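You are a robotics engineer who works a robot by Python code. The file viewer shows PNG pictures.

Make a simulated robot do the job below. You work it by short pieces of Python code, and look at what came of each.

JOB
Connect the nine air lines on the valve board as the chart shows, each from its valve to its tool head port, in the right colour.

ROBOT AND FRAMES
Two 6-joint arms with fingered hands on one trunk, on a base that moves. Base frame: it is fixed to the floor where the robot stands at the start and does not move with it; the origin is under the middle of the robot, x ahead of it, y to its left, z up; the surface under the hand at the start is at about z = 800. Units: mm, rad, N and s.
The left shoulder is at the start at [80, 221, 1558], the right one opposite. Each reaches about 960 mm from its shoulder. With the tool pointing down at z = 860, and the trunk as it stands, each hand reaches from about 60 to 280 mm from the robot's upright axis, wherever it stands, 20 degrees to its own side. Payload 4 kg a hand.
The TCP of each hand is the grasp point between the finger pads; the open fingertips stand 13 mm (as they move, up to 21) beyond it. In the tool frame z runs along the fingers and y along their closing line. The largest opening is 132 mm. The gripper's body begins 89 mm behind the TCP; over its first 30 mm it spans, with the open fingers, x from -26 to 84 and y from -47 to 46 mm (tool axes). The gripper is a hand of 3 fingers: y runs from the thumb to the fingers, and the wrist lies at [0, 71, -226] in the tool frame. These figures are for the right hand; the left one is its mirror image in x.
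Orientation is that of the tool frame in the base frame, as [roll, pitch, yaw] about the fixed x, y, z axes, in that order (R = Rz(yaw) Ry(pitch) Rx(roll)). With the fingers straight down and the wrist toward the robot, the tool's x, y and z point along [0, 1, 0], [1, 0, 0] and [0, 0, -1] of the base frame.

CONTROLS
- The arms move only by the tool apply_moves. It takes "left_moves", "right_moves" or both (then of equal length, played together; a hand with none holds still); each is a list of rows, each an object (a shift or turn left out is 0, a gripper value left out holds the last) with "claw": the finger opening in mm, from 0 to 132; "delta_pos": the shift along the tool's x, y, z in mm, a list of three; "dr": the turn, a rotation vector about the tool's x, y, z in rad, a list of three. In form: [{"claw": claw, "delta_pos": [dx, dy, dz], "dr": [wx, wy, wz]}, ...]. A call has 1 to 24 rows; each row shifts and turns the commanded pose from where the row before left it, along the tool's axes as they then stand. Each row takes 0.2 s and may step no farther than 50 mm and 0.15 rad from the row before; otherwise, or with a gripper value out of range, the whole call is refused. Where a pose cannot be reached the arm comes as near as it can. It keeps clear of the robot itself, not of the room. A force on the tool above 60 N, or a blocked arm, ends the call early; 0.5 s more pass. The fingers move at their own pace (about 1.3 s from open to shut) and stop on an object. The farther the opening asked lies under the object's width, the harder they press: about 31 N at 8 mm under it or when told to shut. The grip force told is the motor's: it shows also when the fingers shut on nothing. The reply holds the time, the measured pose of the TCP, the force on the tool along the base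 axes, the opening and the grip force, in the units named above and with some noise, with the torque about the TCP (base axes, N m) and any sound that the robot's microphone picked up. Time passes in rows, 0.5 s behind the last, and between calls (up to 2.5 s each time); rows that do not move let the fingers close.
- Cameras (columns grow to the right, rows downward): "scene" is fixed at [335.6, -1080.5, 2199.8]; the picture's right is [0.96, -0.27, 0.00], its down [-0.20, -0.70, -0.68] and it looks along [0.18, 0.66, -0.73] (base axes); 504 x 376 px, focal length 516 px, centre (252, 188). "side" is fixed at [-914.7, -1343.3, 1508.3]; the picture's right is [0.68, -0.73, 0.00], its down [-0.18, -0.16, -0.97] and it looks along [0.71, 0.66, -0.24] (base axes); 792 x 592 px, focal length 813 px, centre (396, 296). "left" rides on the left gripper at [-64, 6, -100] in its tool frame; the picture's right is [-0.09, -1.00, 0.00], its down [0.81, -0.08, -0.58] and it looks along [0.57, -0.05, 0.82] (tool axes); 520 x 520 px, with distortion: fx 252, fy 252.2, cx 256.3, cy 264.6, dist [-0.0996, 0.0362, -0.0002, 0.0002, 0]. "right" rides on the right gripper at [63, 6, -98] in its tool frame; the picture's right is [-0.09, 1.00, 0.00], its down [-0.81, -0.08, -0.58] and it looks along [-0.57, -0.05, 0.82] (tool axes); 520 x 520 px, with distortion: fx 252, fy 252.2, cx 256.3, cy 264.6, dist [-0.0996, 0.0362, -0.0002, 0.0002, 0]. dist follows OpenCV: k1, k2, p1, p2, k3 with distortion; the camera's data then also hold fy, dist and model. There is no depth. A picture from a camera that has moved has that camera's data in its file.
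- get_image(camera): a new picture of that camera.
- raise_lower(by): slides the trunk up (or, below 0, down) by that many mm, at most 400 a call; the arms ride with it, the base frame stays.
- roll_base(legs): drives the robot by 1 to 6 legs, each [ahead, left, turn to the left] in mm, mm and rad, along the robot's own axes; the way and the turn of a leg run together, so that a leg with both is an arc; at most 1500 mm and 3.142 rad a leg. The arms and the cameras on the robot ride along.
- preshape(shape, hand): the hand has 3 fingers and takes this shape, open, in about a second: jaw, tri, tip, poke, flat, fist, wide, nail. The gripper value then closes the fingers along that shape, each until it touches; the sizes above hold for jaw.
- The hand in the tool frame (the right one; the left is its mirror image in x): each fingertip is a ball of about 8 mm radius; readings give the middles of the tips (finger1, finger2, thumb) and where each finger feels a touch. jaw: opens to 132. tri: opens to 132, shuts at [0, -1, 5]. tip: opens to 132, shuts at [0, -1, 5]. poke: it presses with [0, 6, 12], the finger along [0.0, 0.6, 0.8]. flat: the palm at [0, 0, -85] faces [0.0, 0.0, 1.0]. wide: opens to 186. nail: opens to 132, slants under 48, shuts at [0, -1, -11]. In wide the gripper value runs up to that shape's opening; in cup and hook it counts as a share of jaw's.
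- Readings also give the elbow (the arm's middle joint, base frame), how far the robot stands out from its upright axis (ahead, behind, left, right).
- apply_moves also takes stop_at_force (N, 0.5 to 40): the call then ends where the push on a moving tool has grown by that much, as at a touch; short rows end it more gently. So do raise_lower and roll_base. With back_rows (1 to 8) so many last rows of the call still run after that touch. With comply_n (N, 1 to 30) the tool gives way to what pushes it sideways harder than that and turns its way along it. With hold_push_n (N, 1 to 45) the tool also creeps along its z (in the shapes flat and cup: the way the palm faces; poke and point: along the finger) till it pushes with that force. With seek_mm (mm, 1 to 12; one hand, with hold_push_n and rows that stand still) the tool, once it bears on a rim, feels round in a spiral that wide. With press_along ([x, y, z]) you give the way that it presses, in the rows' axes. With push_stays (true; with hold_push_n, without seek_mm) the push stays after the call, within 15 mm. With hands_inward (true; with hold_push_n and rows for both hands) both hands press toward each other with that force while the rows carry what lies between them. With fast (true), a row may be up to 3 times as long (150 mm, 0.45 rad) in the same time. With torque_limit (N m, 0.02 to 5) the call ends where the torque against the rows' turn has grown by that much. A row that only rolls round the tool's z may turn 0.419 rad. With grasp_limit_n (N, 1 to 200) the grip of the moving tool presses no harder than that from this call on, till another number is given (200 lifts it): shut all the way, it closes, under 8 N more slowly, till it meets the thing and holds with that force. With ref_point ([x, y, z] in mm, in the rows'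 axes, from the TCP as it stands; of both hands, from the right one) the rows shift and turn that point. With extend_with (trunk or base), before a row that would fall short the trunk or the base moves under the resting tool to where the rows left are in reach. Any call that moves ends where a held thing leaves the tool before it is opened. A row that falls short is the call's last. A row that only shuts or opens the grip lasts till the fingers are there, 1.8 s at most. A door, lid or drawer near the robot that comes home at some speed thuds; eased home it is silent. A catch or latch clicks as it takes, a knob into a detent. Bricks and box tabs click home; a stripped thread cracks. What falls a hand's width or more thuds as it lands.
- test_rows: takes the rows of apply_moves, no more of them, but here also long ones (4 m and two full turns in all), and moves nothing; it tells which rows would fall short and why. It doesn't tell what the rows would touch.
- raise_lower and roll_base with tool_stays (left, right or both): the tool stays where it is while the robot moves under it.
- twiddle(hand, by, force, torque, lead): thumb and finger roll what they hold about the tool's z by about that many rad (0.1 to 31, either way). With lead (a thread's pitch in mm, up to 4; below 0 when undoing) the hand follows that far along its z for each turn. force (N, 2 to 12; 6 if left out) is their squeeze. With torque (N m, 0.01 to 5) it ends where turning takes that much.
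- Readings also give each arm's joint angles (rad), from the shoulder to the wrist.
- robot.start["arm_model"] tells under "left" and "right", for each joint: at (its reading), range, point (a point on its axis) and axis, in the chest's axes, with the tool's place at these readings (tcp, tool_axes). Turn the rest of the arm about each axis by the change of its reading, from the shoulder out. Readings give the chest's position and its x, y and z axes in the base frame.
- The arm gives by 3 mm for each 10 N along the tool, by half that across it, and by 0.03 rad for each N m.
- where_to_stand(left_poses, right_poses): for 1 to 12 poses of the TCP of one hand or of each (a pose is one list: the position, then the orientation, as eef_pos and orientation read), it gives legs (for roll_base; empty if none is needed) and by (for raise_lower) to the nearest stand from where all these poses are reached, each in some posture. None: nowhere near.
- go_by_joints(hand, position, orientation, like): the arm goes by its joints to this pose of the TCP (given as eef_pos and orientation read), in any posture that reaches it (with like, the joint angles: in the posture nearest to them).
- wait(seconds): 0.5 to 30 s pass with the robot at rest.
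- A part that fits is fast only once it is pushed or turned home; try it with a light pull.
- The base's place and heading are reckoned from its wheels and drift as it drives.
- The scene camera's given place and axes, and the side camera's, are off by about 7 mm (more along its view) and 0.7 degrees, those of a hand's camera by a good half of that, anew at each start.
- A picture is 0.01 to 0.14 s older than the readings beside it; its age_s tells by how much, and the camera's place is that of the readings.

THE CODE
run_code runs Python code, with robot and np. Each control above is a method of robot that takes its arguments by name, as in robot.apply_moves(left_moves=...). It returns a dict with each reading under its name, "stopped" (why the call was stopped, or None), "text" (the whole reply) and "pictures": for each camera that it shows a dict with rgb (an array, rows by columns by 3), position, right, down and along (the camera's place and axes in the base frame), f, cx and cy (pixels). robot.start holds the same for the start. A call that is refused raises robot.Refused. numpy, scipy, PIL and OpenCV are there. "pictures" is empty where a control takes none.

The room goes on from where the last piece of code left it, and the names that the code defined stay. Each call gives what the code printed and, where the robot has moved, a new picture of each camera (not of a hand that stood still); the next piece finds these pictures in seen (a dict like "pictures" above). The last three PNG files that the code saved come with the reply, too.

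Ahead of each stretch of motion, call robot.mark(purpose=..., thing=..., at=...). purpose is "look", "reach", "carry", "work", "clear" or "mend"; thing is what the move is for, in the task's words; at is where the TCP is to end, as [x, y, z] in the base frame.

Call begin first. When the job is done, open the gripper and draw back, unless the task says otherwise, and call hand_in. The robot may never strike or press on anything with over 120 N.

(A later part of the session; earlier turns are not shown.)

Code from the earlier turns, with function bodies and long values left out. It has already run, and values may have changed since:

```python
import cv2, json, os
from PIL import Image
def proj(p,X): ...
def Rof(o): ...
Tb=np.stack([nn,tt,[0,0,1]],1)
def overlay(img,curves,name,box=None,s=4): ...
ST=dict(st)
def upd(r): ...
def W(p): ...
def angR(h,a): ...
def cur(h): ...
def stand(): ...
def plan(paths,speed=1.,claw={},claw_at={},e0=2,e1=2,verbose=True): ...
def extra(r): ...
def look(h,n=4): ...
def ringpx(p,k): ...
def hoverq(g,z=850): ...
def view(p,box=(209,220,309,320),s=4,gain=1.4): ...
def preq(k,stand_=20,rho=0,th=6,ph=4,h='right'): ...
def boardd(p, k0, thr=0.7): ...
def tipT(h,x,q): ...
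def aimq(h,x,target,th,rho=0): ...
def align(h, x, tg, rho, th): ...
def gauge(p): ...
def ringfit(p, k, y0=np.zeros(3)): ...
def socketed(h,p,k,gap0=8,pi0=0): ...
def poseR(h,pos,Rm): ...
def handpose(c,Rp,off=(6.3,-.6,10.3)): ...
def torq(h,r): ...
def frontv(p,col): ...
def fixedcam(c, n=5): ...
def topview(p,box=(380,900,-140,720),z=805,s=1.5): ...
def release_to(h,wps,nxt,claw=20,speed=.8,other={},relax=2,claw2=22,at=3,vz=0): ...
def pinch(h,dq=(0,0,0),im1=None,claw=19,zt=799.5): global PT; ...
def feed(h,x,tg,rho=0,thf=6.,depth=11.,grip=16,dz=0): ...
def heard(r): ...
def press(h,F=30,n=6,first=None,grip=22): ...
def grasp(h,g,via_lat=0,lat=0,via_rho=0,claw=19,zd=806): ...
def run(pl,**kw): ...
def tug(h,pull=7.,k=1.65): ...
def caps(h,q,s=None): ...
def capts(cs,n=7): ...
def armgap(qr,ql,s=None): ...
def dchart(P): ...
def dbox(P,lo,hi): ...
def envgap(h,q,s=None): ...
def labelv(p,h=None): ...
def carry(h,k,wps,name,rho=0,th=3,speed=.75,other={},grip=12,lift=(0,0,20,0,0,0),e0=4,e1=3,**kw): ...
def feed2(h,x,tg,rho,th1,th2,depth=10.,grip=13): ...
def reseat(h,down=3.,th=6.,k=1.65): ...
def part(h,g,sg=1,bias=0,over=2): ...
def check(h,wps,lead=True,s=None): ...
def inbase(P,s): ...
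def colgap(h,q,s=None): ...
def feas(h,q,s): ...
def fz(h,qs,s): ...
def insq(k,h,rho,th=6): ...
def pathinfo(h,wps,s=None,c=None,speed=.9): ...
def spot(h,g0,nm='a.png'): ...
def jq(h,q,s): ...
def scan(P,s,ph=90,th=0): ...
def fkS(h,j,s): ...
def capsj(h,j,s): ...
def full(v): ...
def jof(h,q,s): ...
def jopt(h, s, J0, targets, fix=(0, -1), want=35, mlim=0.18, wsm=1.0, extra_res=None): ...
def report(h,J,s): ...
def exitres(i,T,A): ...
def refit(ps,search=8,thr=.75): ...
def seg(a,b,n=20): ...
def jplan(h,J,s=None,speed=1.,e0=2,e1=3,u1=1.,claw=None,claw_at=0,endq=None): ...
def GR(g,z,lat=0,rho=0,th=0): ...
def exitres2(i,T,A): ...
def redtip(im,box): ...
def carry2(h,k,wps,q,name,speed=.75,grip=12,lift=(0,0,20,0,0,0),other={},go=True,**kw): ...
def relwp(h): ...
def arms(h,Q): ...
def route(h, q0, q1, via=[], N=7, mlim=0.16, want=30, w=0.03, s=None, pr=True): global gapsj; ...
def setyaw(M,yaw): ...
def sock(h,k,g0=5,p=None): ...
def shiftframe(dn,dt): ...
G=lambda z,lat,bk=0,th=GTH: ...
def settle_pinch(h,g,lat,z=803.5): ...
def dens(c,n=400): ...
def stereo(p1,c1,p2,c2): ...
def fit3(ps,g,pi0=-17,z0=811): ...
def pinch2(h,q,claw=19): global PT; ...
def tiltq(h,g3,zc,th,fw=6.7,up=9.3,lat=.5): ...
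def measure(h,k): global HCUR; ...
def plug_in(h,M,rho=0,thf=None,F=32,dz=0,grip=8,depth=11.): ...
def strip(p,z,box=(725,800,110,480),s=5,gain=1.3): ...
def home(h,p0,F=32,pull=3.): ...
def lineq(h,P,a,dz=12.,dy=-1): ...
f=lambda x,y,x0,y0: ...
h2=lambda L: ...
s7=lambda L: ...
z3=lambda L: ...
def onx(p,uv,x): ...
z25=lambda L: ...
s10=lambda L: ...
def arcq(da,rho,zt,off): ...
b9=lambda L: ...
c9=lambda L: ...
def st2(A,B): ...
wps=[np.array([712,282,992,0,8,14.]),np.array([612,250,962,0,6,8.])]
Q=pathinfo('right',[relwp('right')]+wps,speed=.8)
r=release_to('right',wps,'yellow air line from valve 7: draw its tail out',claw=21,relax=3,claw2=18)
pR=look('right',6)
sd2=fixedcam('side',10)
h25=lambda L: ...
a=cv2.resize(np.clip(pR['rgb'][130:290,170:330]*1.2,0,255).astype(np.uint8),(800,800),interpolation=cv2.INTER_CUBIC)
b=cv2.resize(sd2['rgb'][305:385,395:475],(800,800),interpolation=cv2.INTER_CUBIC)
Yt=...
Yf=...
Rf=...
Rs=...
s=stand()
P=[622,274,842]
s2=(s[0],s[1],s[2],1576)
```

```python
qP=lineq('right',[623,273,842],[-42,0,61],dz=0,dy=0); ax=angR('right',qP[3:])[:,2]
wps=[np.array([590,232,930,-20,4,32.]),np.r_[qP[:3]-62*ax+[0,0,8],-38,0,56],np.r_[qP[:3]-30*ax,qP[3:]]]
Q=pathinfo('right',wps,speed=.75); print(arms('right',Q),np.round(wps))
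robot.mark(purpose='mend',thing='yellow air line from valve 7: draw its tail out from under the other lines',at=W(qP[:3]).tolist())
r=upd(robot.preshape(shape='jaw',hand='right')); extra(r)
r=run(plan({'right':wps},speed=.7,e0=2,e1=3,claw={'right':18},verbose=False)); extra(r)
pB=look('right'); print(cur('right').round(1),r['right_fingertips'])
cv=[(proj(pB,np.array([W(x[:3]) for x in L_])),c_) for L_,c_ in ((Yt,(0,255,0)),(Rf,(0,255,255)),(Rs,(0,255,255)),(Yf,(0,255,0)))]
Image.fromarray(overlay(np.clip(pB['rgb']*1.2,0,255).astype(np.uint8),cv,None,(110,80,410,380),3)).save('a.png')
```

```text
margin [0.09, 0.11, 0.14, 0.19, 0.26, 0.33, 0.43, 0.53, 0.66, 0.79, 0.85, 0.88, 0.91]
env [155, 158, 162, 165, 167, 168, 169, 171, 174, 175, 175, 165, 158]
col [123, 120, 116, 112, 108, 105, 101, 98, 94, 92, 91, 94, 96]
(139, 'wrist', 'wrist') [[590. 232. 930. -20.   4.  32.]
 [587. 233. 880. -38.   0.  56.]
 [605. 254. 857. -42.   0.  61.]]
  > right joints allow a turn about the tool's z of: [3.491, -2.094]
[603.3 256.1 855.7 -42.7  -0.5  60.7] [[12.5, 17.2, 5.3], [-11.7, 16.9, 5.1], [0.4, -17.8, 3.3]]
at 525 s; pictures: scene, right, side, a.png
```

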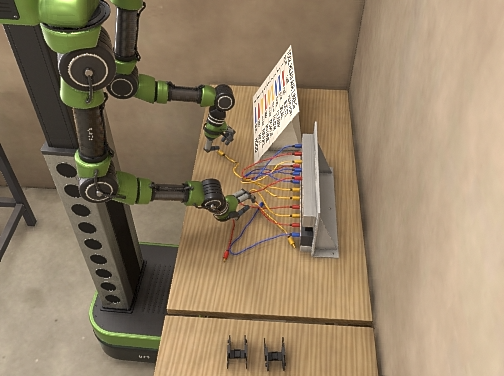

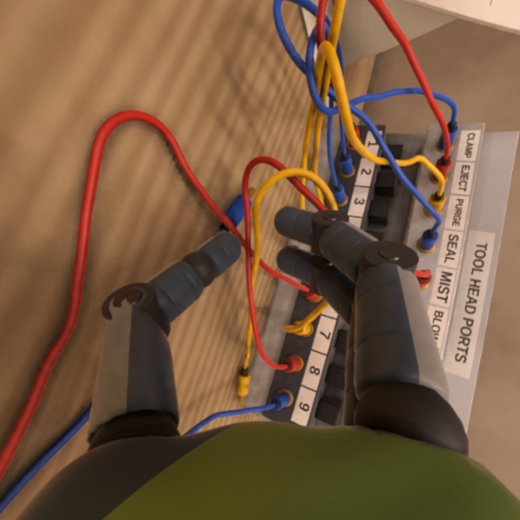

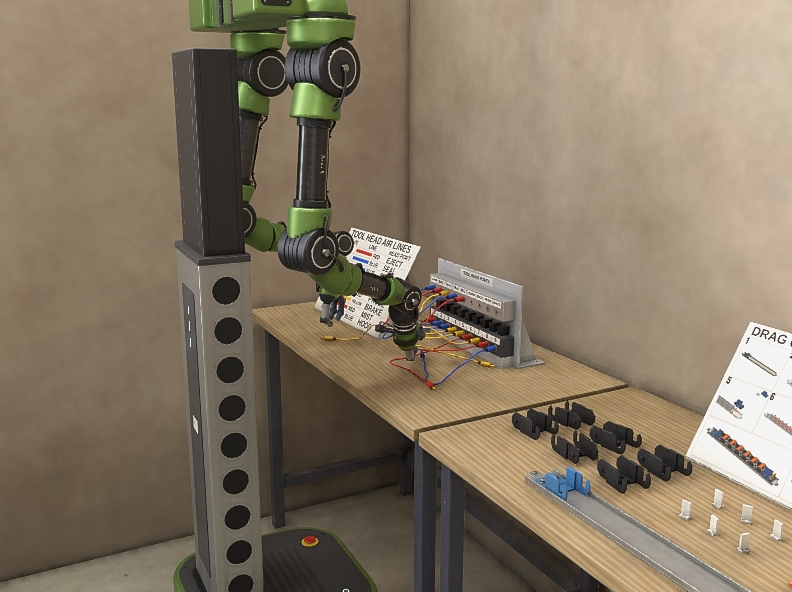

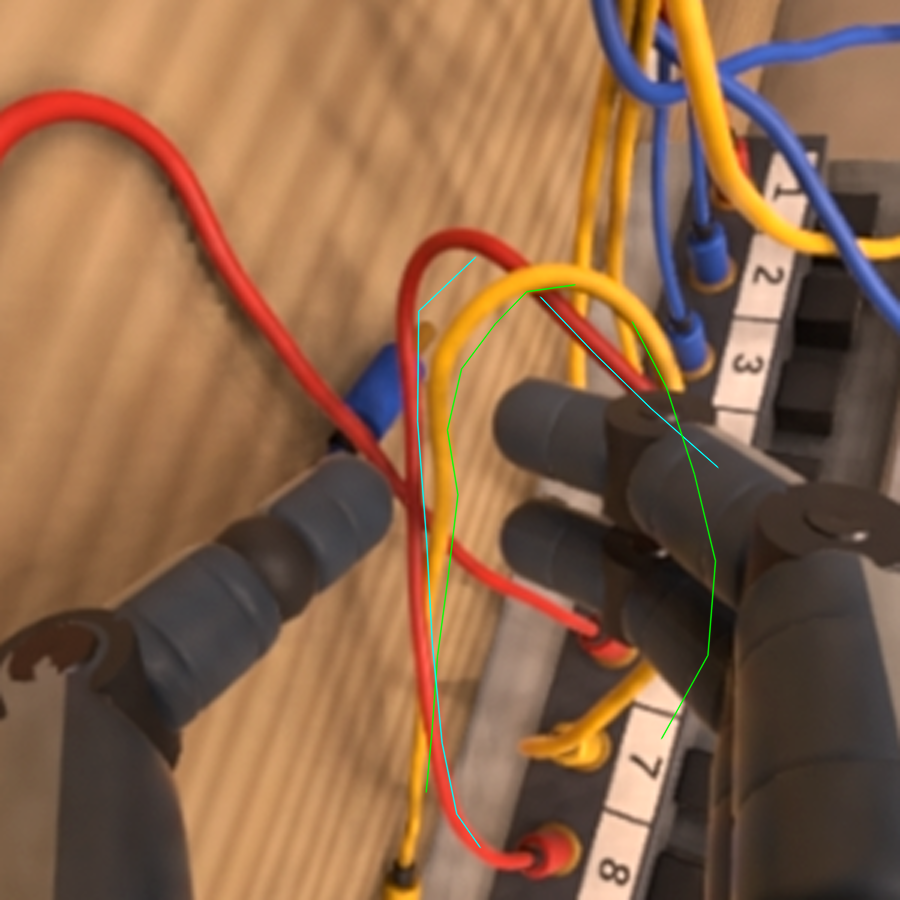

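```python
z3=lambda L:[(110+x/3-.33,80+y/3-.33) for x,y in L]
y5=lambda L:[(170+x/5-.4,130+y/5-.4) for x,y in L]
A=stereo(pB,z3([(555,277),(510,287),(470,315),(447,355),(440,410),(441,470),(439,530),(434,590)]),pR,y5([(675,180),(650,140),(610,128),(560,142),(515,180),(470,245),(420,315),(350,395),(290,465),(230,535),(150,620)]))
B=stereo(pB,z3([(415,270),(405,320),(408,400),(413,480),(415,570),(420,660)]),pR,y5([(660,115),(630,150),(570,195),(500,255),(440,290),(380,335),(300,395),(220,455),(150,520),(110,590)]))
Rm=Rof(ST['right_orientation']); P0=np.array(ST['right_eef_pos'])
for L_ in (A,B):
    for x in L_: print(x,(Rm.T@(W(x[:3])-P0)).round(1))
    print()
```

```text
[608.8 302.5 860.6   0.8] [27.1 22.8 30.9]
[606.7 299.3 853.3   0.2] [26.5 14.6 31.1]
[606.9 293.1 846.9   0.1] [22.1  6.8 30.4]
[610.5 286.3 842.6   0. ] [14.9  1.8 30.2]
[618.4 278.  840.    0.1] [ 3.4 -0.8 30.7]
[631.1 269.1 837.2   0.1] [-12.   -2.3  33.7]
[644.3 258.5 834.1   0.2] [-28.9  -4.4  36.1]
[658.  245.8 830.3   0.1] [-47.6  -7.7  37.8]

[617.5 308.3 824.3   0.1] [24.4 -3.9 57.4]
[624.8 300.2 820.6   0.2] [13.6 -7.6 58.3]
[634.6 284.9 821.6   0.3] [-4.  -9.  53.6]
[640.8 268.  825.5   0.1] [-19.9  -9.6  44.4]
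[650.8 248.6 827.5   0.3] [-40.4 -11.6  36.7]
[660.2 228.3 831.1   0. ] [-60.9 -12.6  27.3]
at 525 s; pictures: none, as the robot has not moved
```

```python
r=upd(robot.apply_moves(right_moves=[{'delta_pos':[0,-.3,6],'claw':15},{'delta_pos':[0,-.4,11]},{'delta_pos':[0,-.3,10]},{'delta_pos':[0,0,6]},{'delta_pos':[0,0,2]}])); extra(r)
p1=look('right'); print(cur('right').round(1),(Tb.T@np.array(r['right_wrist_force'])).round(1))
Image.fromarray(cv2.resize(np.clip(p1['rgb'][130:370,140:380]*1.3,0,255).astype(np.uint8),(720,720),interpolation=cv2.INTER_CUBIC)).save('a.png')
```

```text
> right joints allow a turn about the tool's z of: [3.491, -2.269]
[620.5 277.3 838.6 -42.8  -0.6  60.7] [ 0.2  0.4 -0.3]
at 527 s; pictures: scene, right, side, a.png
```

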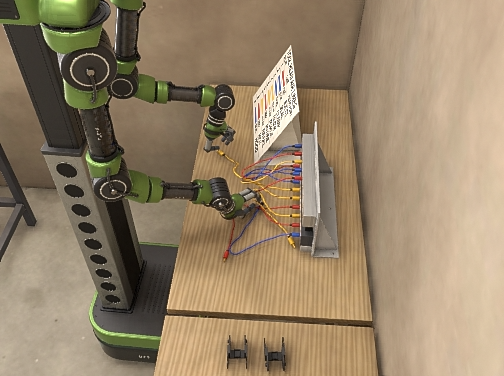

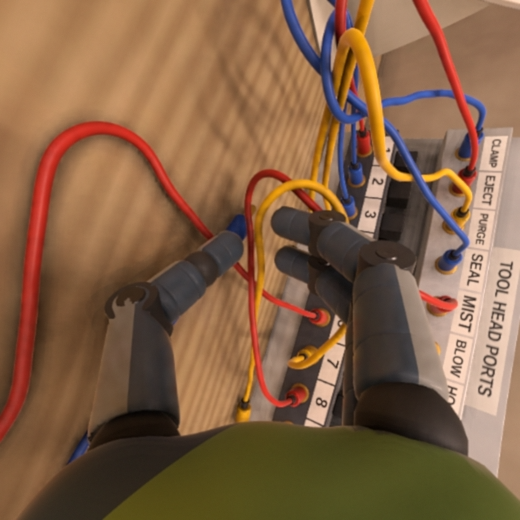

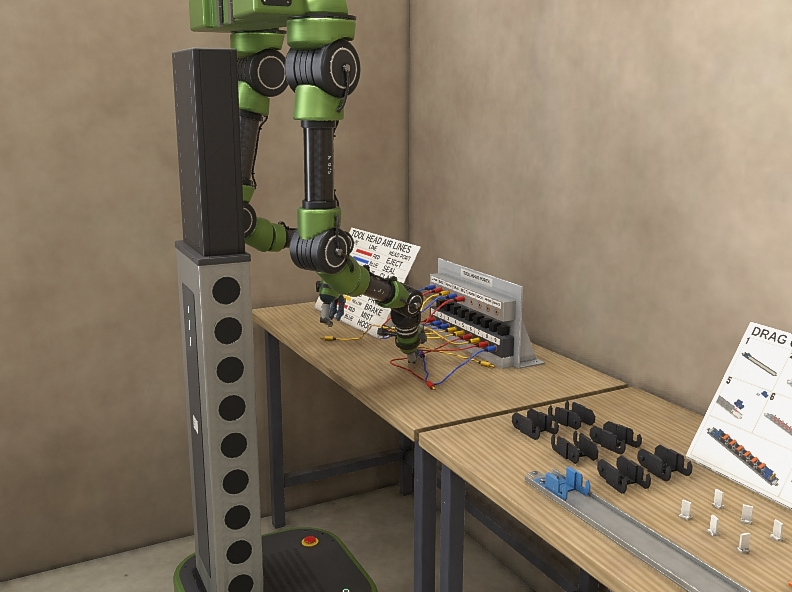

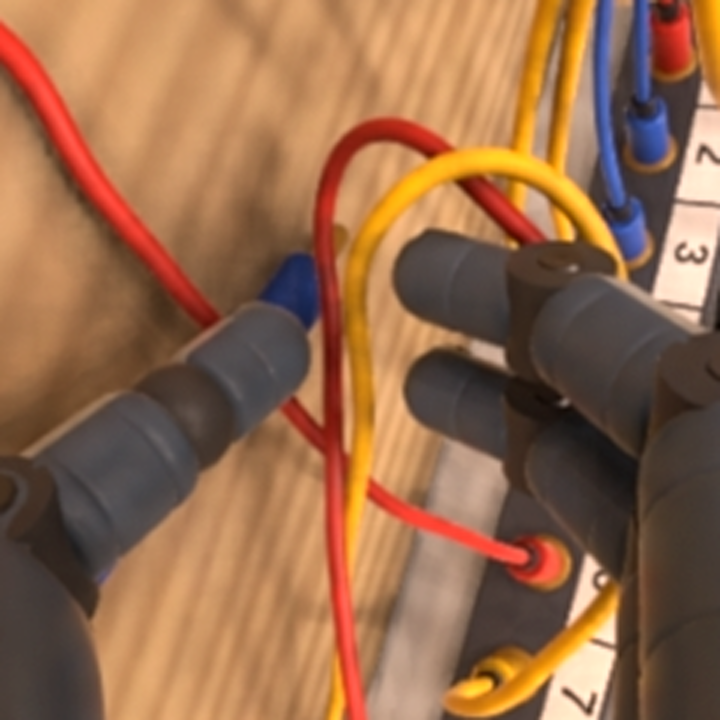

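```python
cv=[(proj(p1,np.array([W(x[:3]) for x in L_])),c_) for L_,c_ in ((A,(0,255,0)),(B,(0,255,255)))]
axv=angR('right',cur('right')[3:])[:,2]
cv2_=[(proj(p1,np.array([W(x[:3]+15*axv) for x in L_])),c_) for L_,c_ in ((A,(0,255,0)),(B,(0,255,255)))]
im=np.clip(p1['rgb']*1.2,0,255).astype(np.uint8)
sc=fixedcam('scene',8); sd2=fixedcam('side',8)
o3=overlay(sc['rgb'],[(proj(sc,np.array([W(x[:3]) for x in L_])),c_) for L_,c_ in ((A,(0,255,0)),(B,(0,255,255)),(Yf,(0,255,0)),(Rs,(0,255,255)))],None,(225,165,285,225),10)
Image.fromarray(np.hstack([overlay(im,cv,None,(200,140,350,340),3),overlay(im,cv2_,None,(200,140,350,340),3),o3])).save('a.png')
```

```text
at 527 s; pictures: a.png
```

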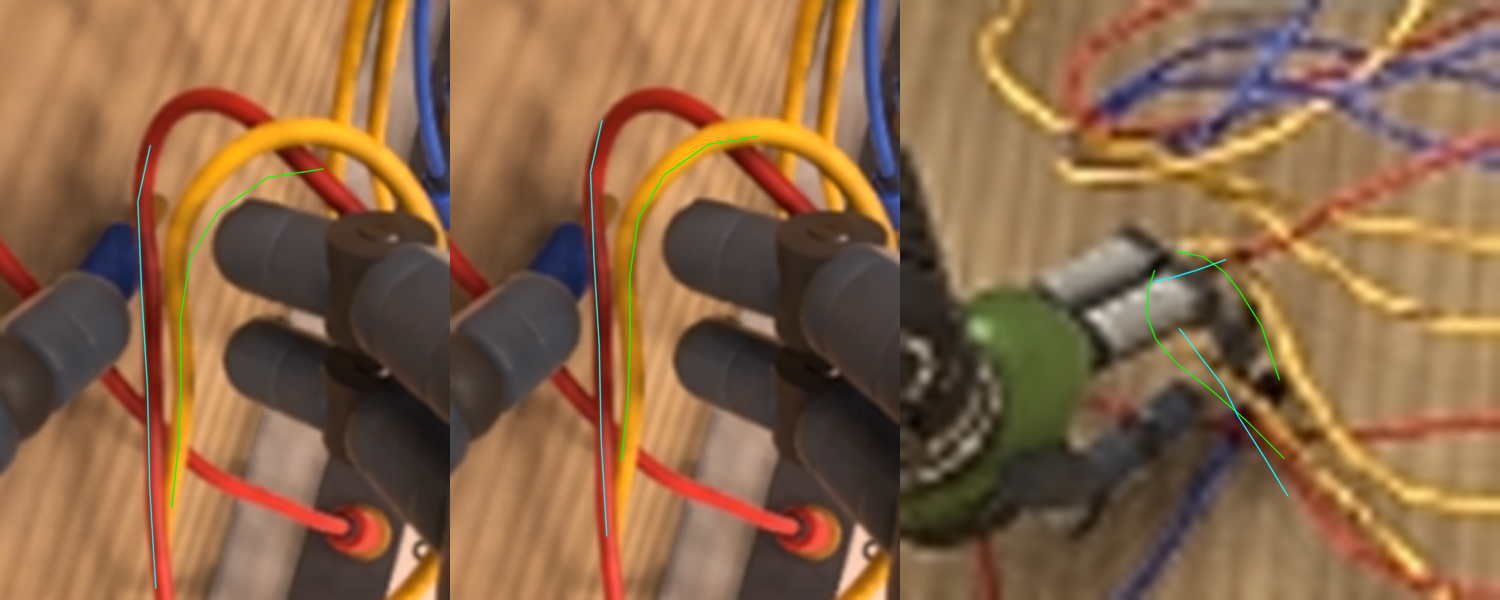

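```python
def intoolq(q,X): return (np.asarray(X)[:,:3]-q[:3])@angR('right',q[3:])
c=cur('right')
Ys=np.array([[655.5,227.8,892],[648.4,246.4,897.5],[639.9,263.6,895.5],[634.1,278.1,888.6],[626.1,291.5,881.1],[616.6,299.4,874.3],[608.8,302.5,860.6]])
Rs_=np.array([[609.1,299,858.6],[616.3,292.2,869.1],[624,286.1,879.8],[634.4,280.3,892.5],[655.9,273.4,912],[681,270,935]])
print(intoolq(c,Ys).round(0)); print(intoolq(c,Rs_).round(0)); print(intoolq(c,A).round(0))
```

```text
[[-59.  40. -38.]
 [-41.  50. -32.]
 [-23.  51. -25.]
 [ -9.  48. -16.]
 [  6.  44.  -8.]
 [ 18.  38.  -5.]
 [ 26.  24.  -1.]]
[[ 23.  21.  -2.]
 [ 13.  31.  -8.]
 [  4.  40. -12.]
 [ -8.  53. -16.]
 [-28.  74. -18.]
 [-49. 102. -16.]]
[[ 26.  24.  -1.]
 [ 25.  16.  -1.]
 [ 21.   8.  -2.]
 [ 13.   3.  -2.]
 [  2.   1.  -1.]
 [-13.  -1.   2.]
 [-30.  -3.   4.]
 [-49.  -6.   6.]]
at 527 s; pictures: none, as the robot has not moved
```

```python
r=upd(robot.apply_moves(right_moves=[{'delta_pos':[-5,-.5,0],'claw':12},{'delta_pos':[-7,-.7,1]},{'delta_pos':[-4,-.5,2]}])); extra(r)
p1=look('right'); c=cur('right'); print(c.round(1),(Tb.T@np.array(r['right_wrist_force'])).round(1)); print(intoolq(c,A).round(0)[3:7],intoolq(c,B).round(0)[2:5])
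cv=[(proj(p1,np.array([W(x[:3]) for x in L_])),c_) for L_,c_ in ((A,(0,255,0)),(B,(0,255,255)))]
cv2_=[(proj(p1,np.array([W(x[:3]+8*axv) for x in L_])),c_) for L_,c_ in ((A,(0,255,0)),(B,(0,255,255)))]
im=np.clip(p1['rgb']*1.2,0,255).astype(np.uint8)
Image.fromarray(np.hstack([overlay(im,cv,None,(200,120,350,340),4),overlay(im,cv2_,None,(200,120,350,340),4)])).save('a.png')
```

```text
> right joints allow a turn about the tool's z of: [3.491, -2.094]
[635.2 266.9 836.  -42.8  -0.7  60.7] [ 0.2 -0.   0.6]
[[ 31.   5.  -5.]
 [ 20.   2.  -5.]
 [  5.   1.  -2.]
 [-12.  -2.   1.]] [[ 12.  -6.  18.]
 [ -3.  -7.   9.]
 [-24.  -9.   1.]]
at 528 s; pictures: scene, right, side, a.png
```

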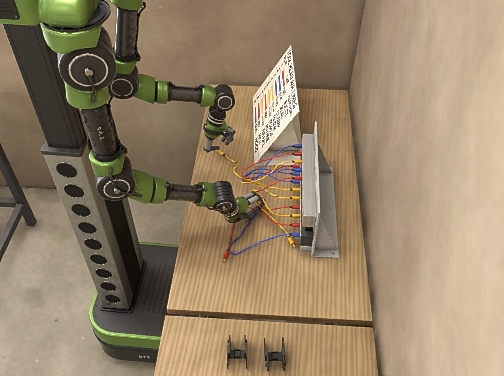

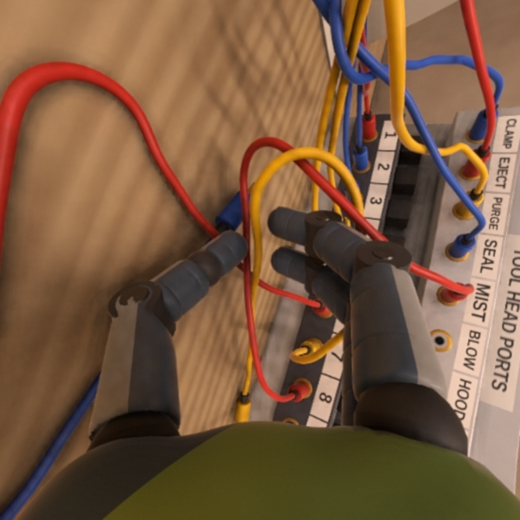

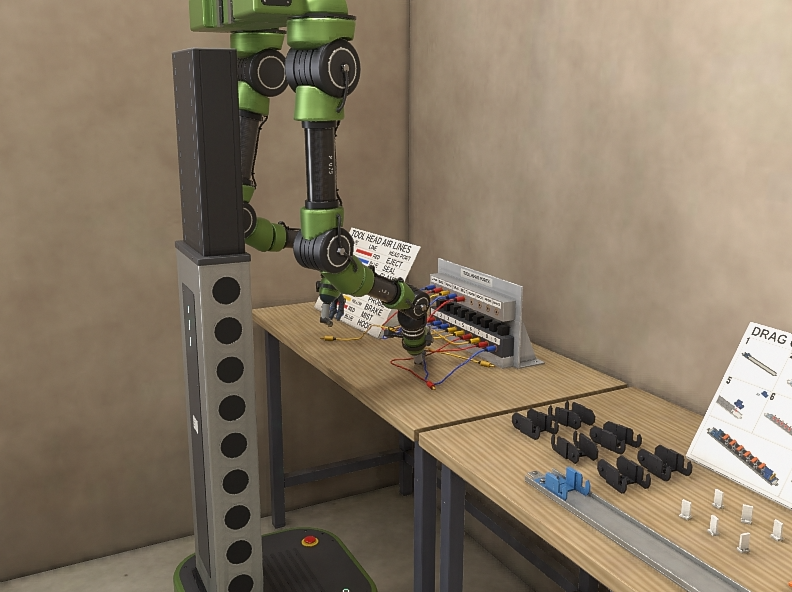

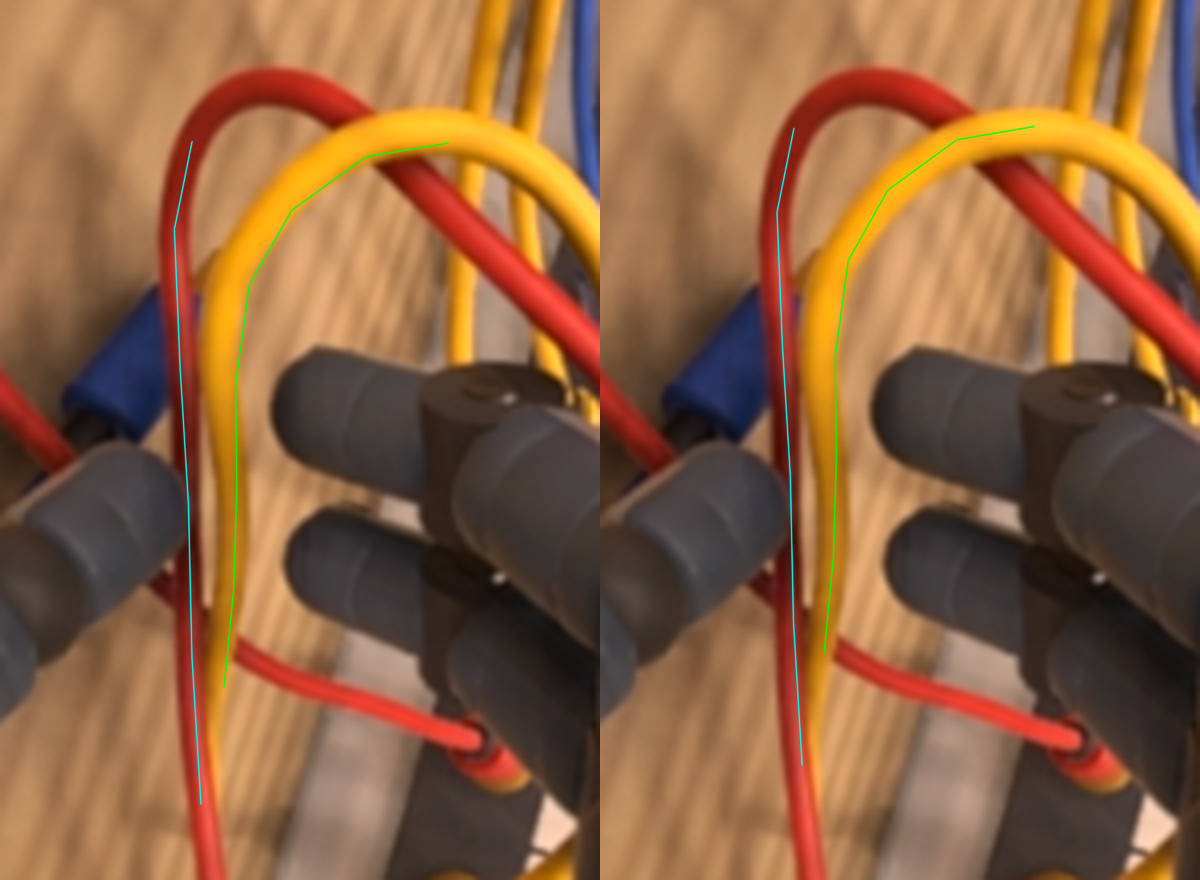

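```python
r=upd(robot.apply_moves(right_moves=[{'delta_pos':[0,-.5,4]},{'delta_pos':[0,-.5,3]}])); extra(r)
p2=look('right'); c=cur('right'); print(c.round(1),(Tb.T@np.array(r['right_wrist_force'])).round(1))
ims=[]
for d_ in (8,14):
    cv=[(proj(p2,np.array([W(x[:3]+d_*axv) for x in L_])),c_) for L_,c_ in ((A,(0,255,0)),(B,(0,255,255)))]
    ims.append(overlay(np.clip(p2['rgb']*1.2,0,255).astype(np.uint8),cv,None,(200,120,350,340),4))
Image.fromarray(np.hstack(ims)).save('a.png')
```

```text
> right joints allow a turn about the tool's z of: [3.142, -2.094]
[638.8 270.3 831.4 -42.8  -0.6  60.7] [-1.3  0.2  2. ]
at 529 s; pictures: scene, right, side, a.png
```

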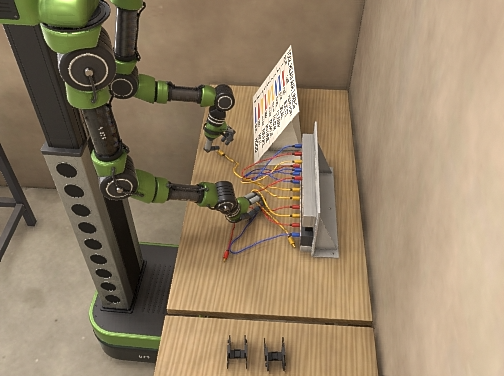

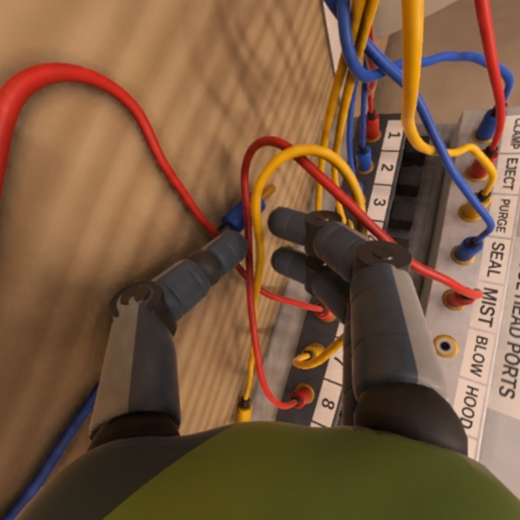

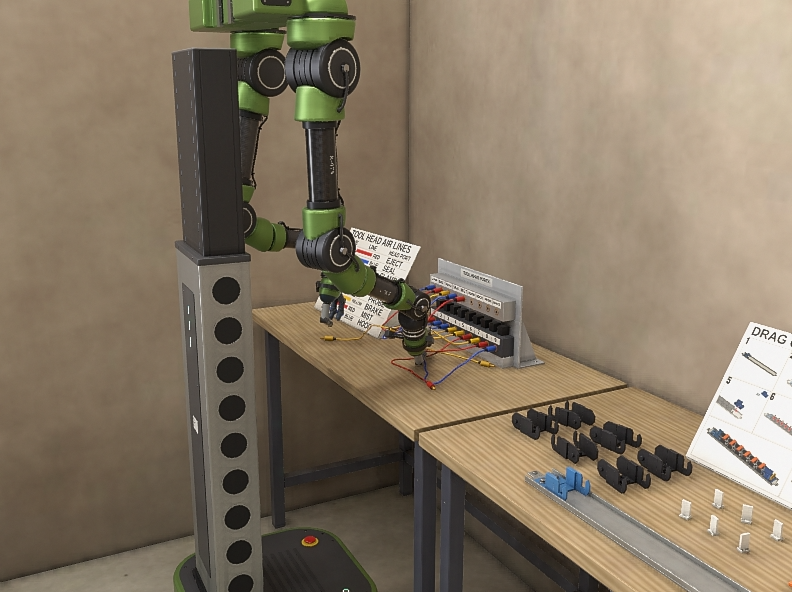

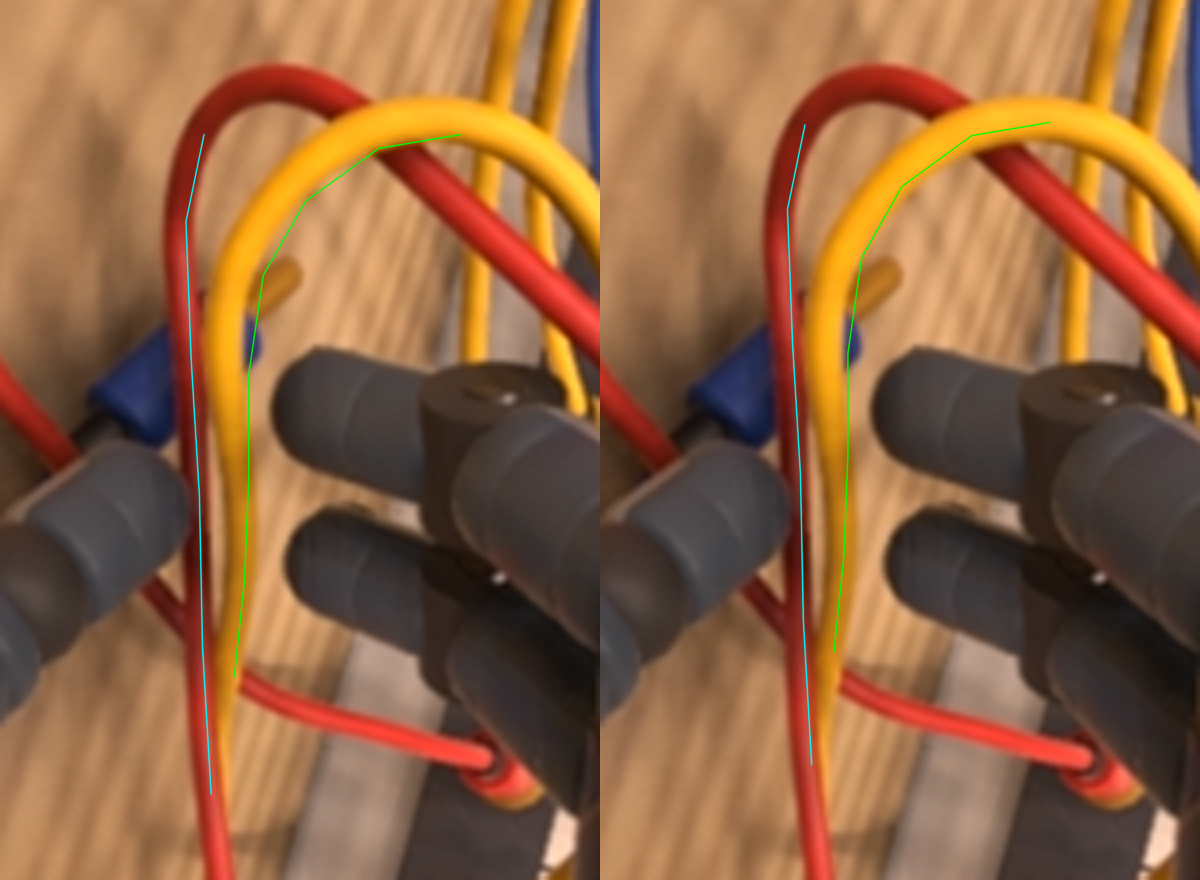

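```python
def widths(p,rows,x0=245,x1=272):
    im=p['rgb'].astype(float); o=[]
    for v in rows:
        a=im[v-1:v+2,x0:x1].mean(0); f=(a[:,1]-a[:,2])/(a.sum(1)+1)   # yellowness
        xs=np.arange(0,len(f)-1,.1); f=np.interp(xs,np.arange(len(f)),f); i=np.argmax(f); 
        bl=f[min(i+75,len(f)-1)]; lo=f[max(i-75,0):i].min(); 
        R_=i+np.argmax(f[i:]<(f[i]+bl)/2); L_=i-np.argmax(f[i::-1]<(f[i]+lo)/2)
        o.append((v,round(x0+(R_+L_)/20,1),round((R_-L_)/10,1)))
    return o
for nm,p_ in (('pB',pB),('p1',p1),('p2',p2)): print(nm,widths(p_,(205,215,225,235,245,255,265),243,275))
```

```text
pB [(205, np.float64(255.9), np.float64(7.2)), (215, np.float64(255.4), np.float64(6.6)), (225, np.float64(256.0), np.float64(6.9)), (235, np.float64(257.0), np.float64(6.1)), (245, np.float64(257.2), np.float64(5.9)), (255, np.float64(255.8), np.float64(6.7)), (265, np.float64(254.4), np.float64(6.6))]
p1 [(205, np.float64(254.2), np.float64(9.1)), (215, np.float64(254.0), np.float64(9.8)), (225, np.float64(255.8), np.float64(8.4)), (235, np.float64(257.0), np.float64(8.3)), (245, np.float64(257.6), np.float64(7.7)), (255, np.float64(257.8), np.float64(7.5)), (265, np.float64(256.9), np.float64(7.2))]
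p2 [(205, np.float64(254.8), np.float64(9.0)), (215, np.float64(255.6), np.float64(9.1)), (225, np.float64(257.0), np.float64(8.8)), (235, np.float64(258.8), np.float64(8.1)), (245, np.float64(259.6), np.float64(7.7)), (255, np.float64(259.9), np.float64(7.4)), (265, np.float64(259.2), np.float64(7.5))]
at 529 s; pictures: none, as the robot has not moved
```

```python
sc=fixedcam('scene',16); sd2=fixedcam('side',12); c=cur('right'); Rq=angR('right',c[3:])
fing=[np.array([[x,14,5],[x,28,-15],[x,40,-45],[x,30,-100]]) for x in (12,-12)]+[np.array([[0,-14,4],[0,-26,-12],[0,-46,-41]])]
fm=lambda p:[(proj(p,np.array([W(c[:3]+Rq@v) for v in f])),(255,0,255)) for f in fing]
ln=lambda p:[(proj(p,np.array([W(x[:3]) for x in L_])),c_) for L_,c_ in ((A,(0,255,0)),(Ys,(0,255,0)),(B,(0,255,255)),(Rs_,(0,255,255)))]
bx=(235,175,285,220)
Image.fromarray(np.hstack([overlay(sc['rgb'],[],None,bx,14),overlay(sc['rgb'],fm(sc)+ln(sc),None,bx,14)])).save('a.png')
Image.fromarray(overlay(np.clip(p2['rgb']*1.3,0,255).astype(np.uint8),[(proj(p2,np.array([W(x[:3]) for x in L_])),c_) for L_,c_ in ((Ys,(0,255,0)),(Rs_[:5],(0,255,255)))],None,(200,120,480,400),4)).save('b.png')
```

```text
at 529 s; pictures: a.png, b.png
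```

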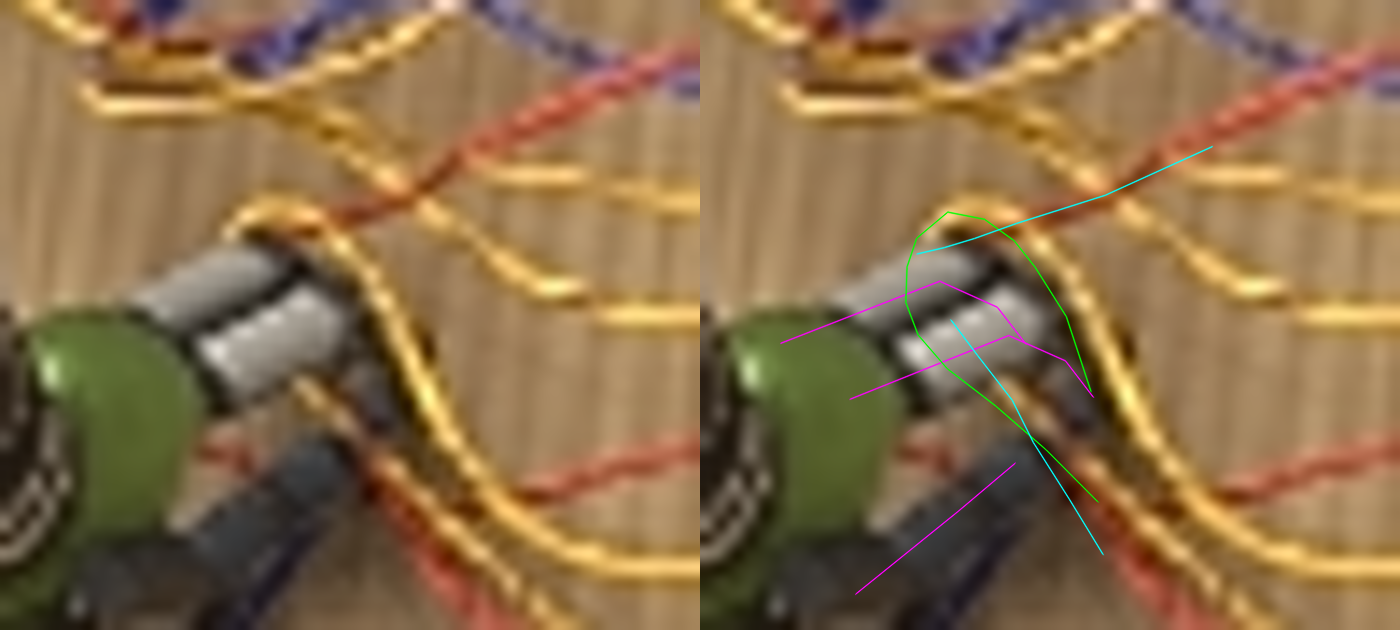

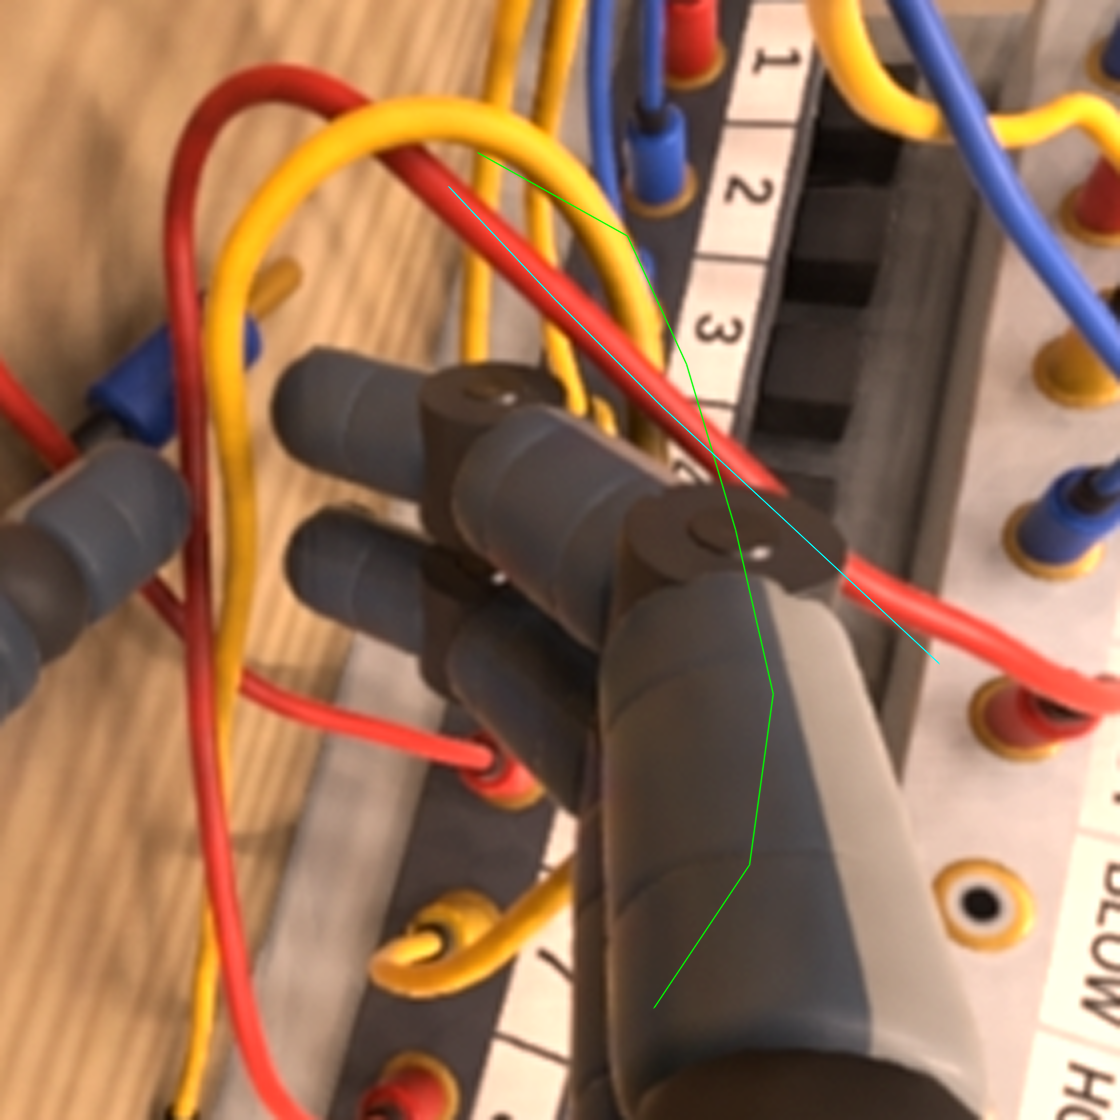

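```python
r=upd(robot.apply_moves(right_moves=[{'delta_pos':[0,1.5,2.5],'claw':7},{'delta_pos':[0,.8,1.5]},{'claw':0},{}],grasp_limit_n=5)); extra(r)
p3=look('right'); c=cur('right'); print(c.round(1),(Tb.T@np.array(r['right_wrist_force'])).round(1),r['right_fingertips'],r['right_grip_width'])
Image.fromarray(cv2.resize(np.clip(p3['rgb'][120:400,170:450]*1.3,0,255).astype(np.uint8),(980,980),interpolation=cv2.INTER_CUBIC)).save('a.png')
```

```text
> left_mean force: [-0.05, -0.26, -0.05]
  > right_mean force: [-0.35, 0.01, 0.3]
  > right joints allow a turn about the tool's z of: [3.316, -2.094]
[642.9 275.6 830.1 -42.9  -0.7  60.7] [ 0.  -0.1 -0.2] [[11.7, 5.6, 6.4], [-12.1, 6.4, 5.4], [-0.6, -8.3, 4.6]] 0.0
at 531 s; pictures: scene, right, side, a.png
```

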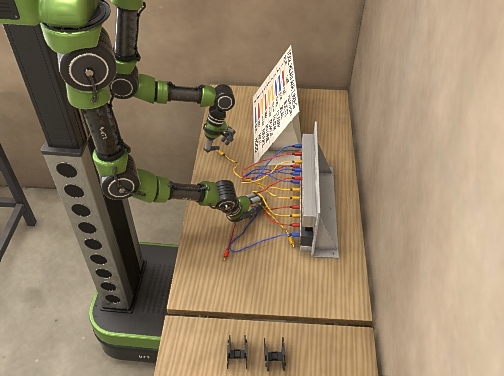

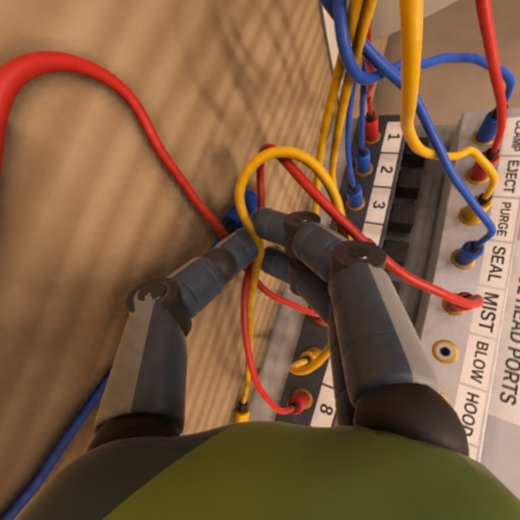

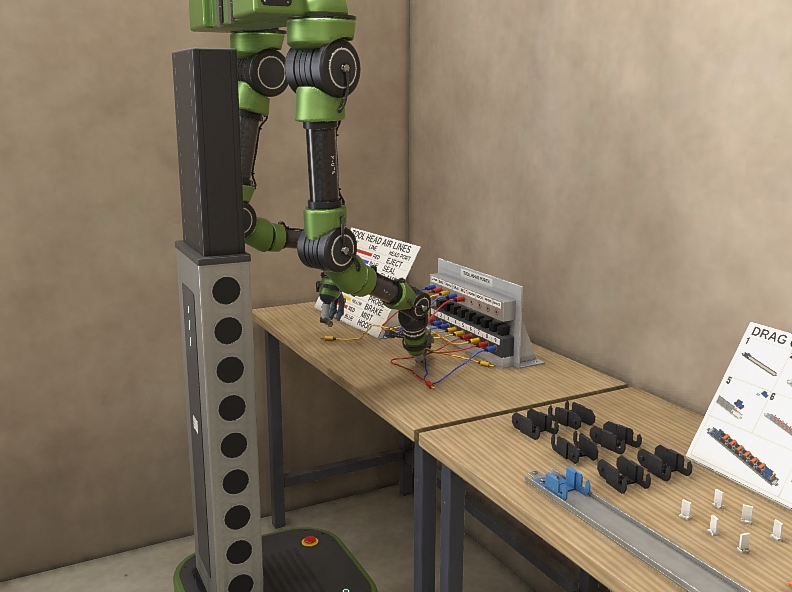

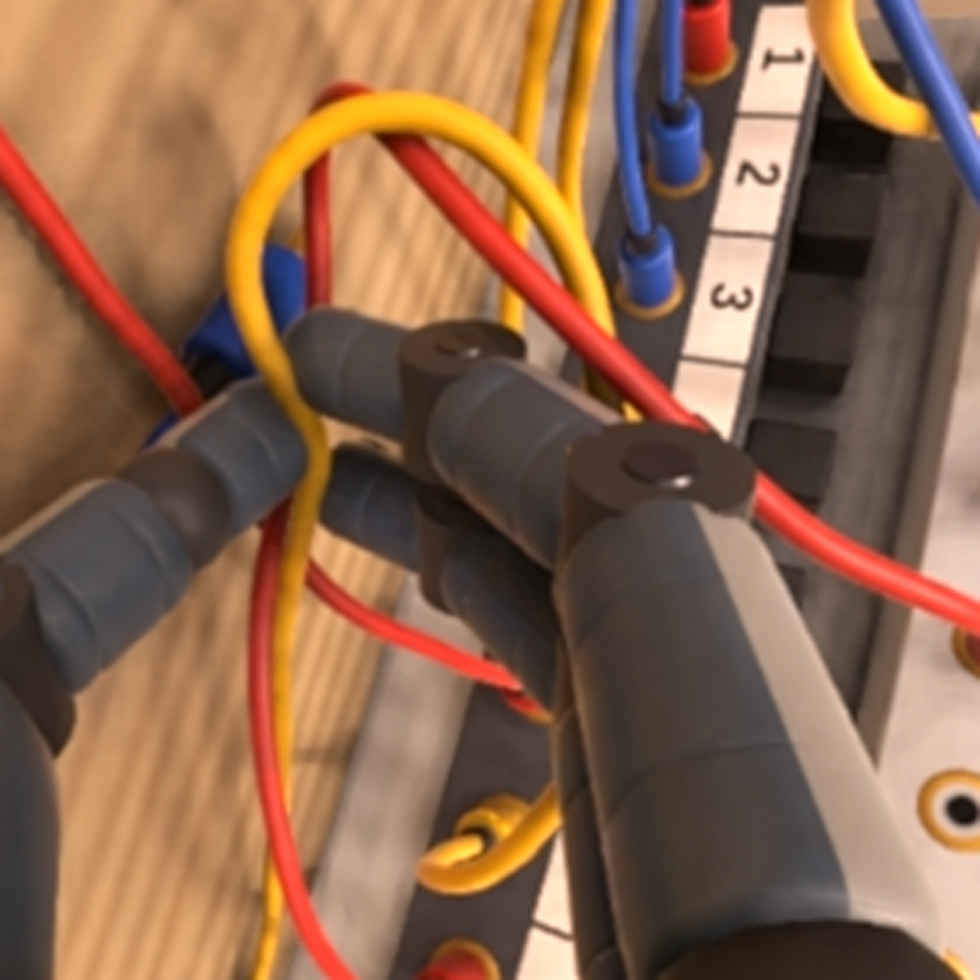

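```python
wps=[np.array(x,float) for x in ([618,256,860,-46,3,55],[585,244,905,-56,10,42],[565,248,950,-66,18,30])]
Q=pathinfo('right',wps,speed=.5); print(arms('right',Q))
robot.mark(purpose='mend',thing='yellow air line from valve 7: draw its tail out from under the other lines',at=W(wps[-1][:3]).tolist())
r=run(plan({'right':wps},speed=.45,e0=2,e1=3,verbose=False)); extra(r)
p4=look('right'); print(cur('right').round(1),(Tb.T@np.array(r['right_wrist_force'])).round(1),r['right_fingertips'])
sc=fixedcam('scene',8); sd2=fixedcam('side',8)
Image.fromarray(np.hstack([cv2.resize(sc['rgb'][150:280,195:325],(780,780),interpolation=cv2.INTER_CUBIC),cv2.resize(sd2['rgb'][270:400,380:510],(780,780),interpolation=cv2.INTER_CUBIC)])).save('a.png')
```

```text
margin [0.92, 0.99, 0.95, 0.92, 0.86, 0.78, 0.7, 0.61, 0.52, 0.43, 0.35, 0.26, 0.17, 0.12, 0.09]
env [125, 132, 142, 149, 156, 161, 166, 170, 174, 178, 180, 181, 183, 183, 184]
col [108, 103, 101, 102, 105, 108, 110, 112, 113, 114, 113, 112, 110, 109, 109]
(115, 'wrist', 'wrist')
  > right joints allow a turn about the tool's z of: [2.269, -3.665]
[564.5 249.5 950.6 -66.   18.   30. ] [ 0.7 -0.6  0. ] [[11.7, 5.6, 6.4], [-12.1, 6.4, 5.4], [0.1, -7.3, 4.4]]
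at 535 s; pictures: scene, right, side, a.png
```

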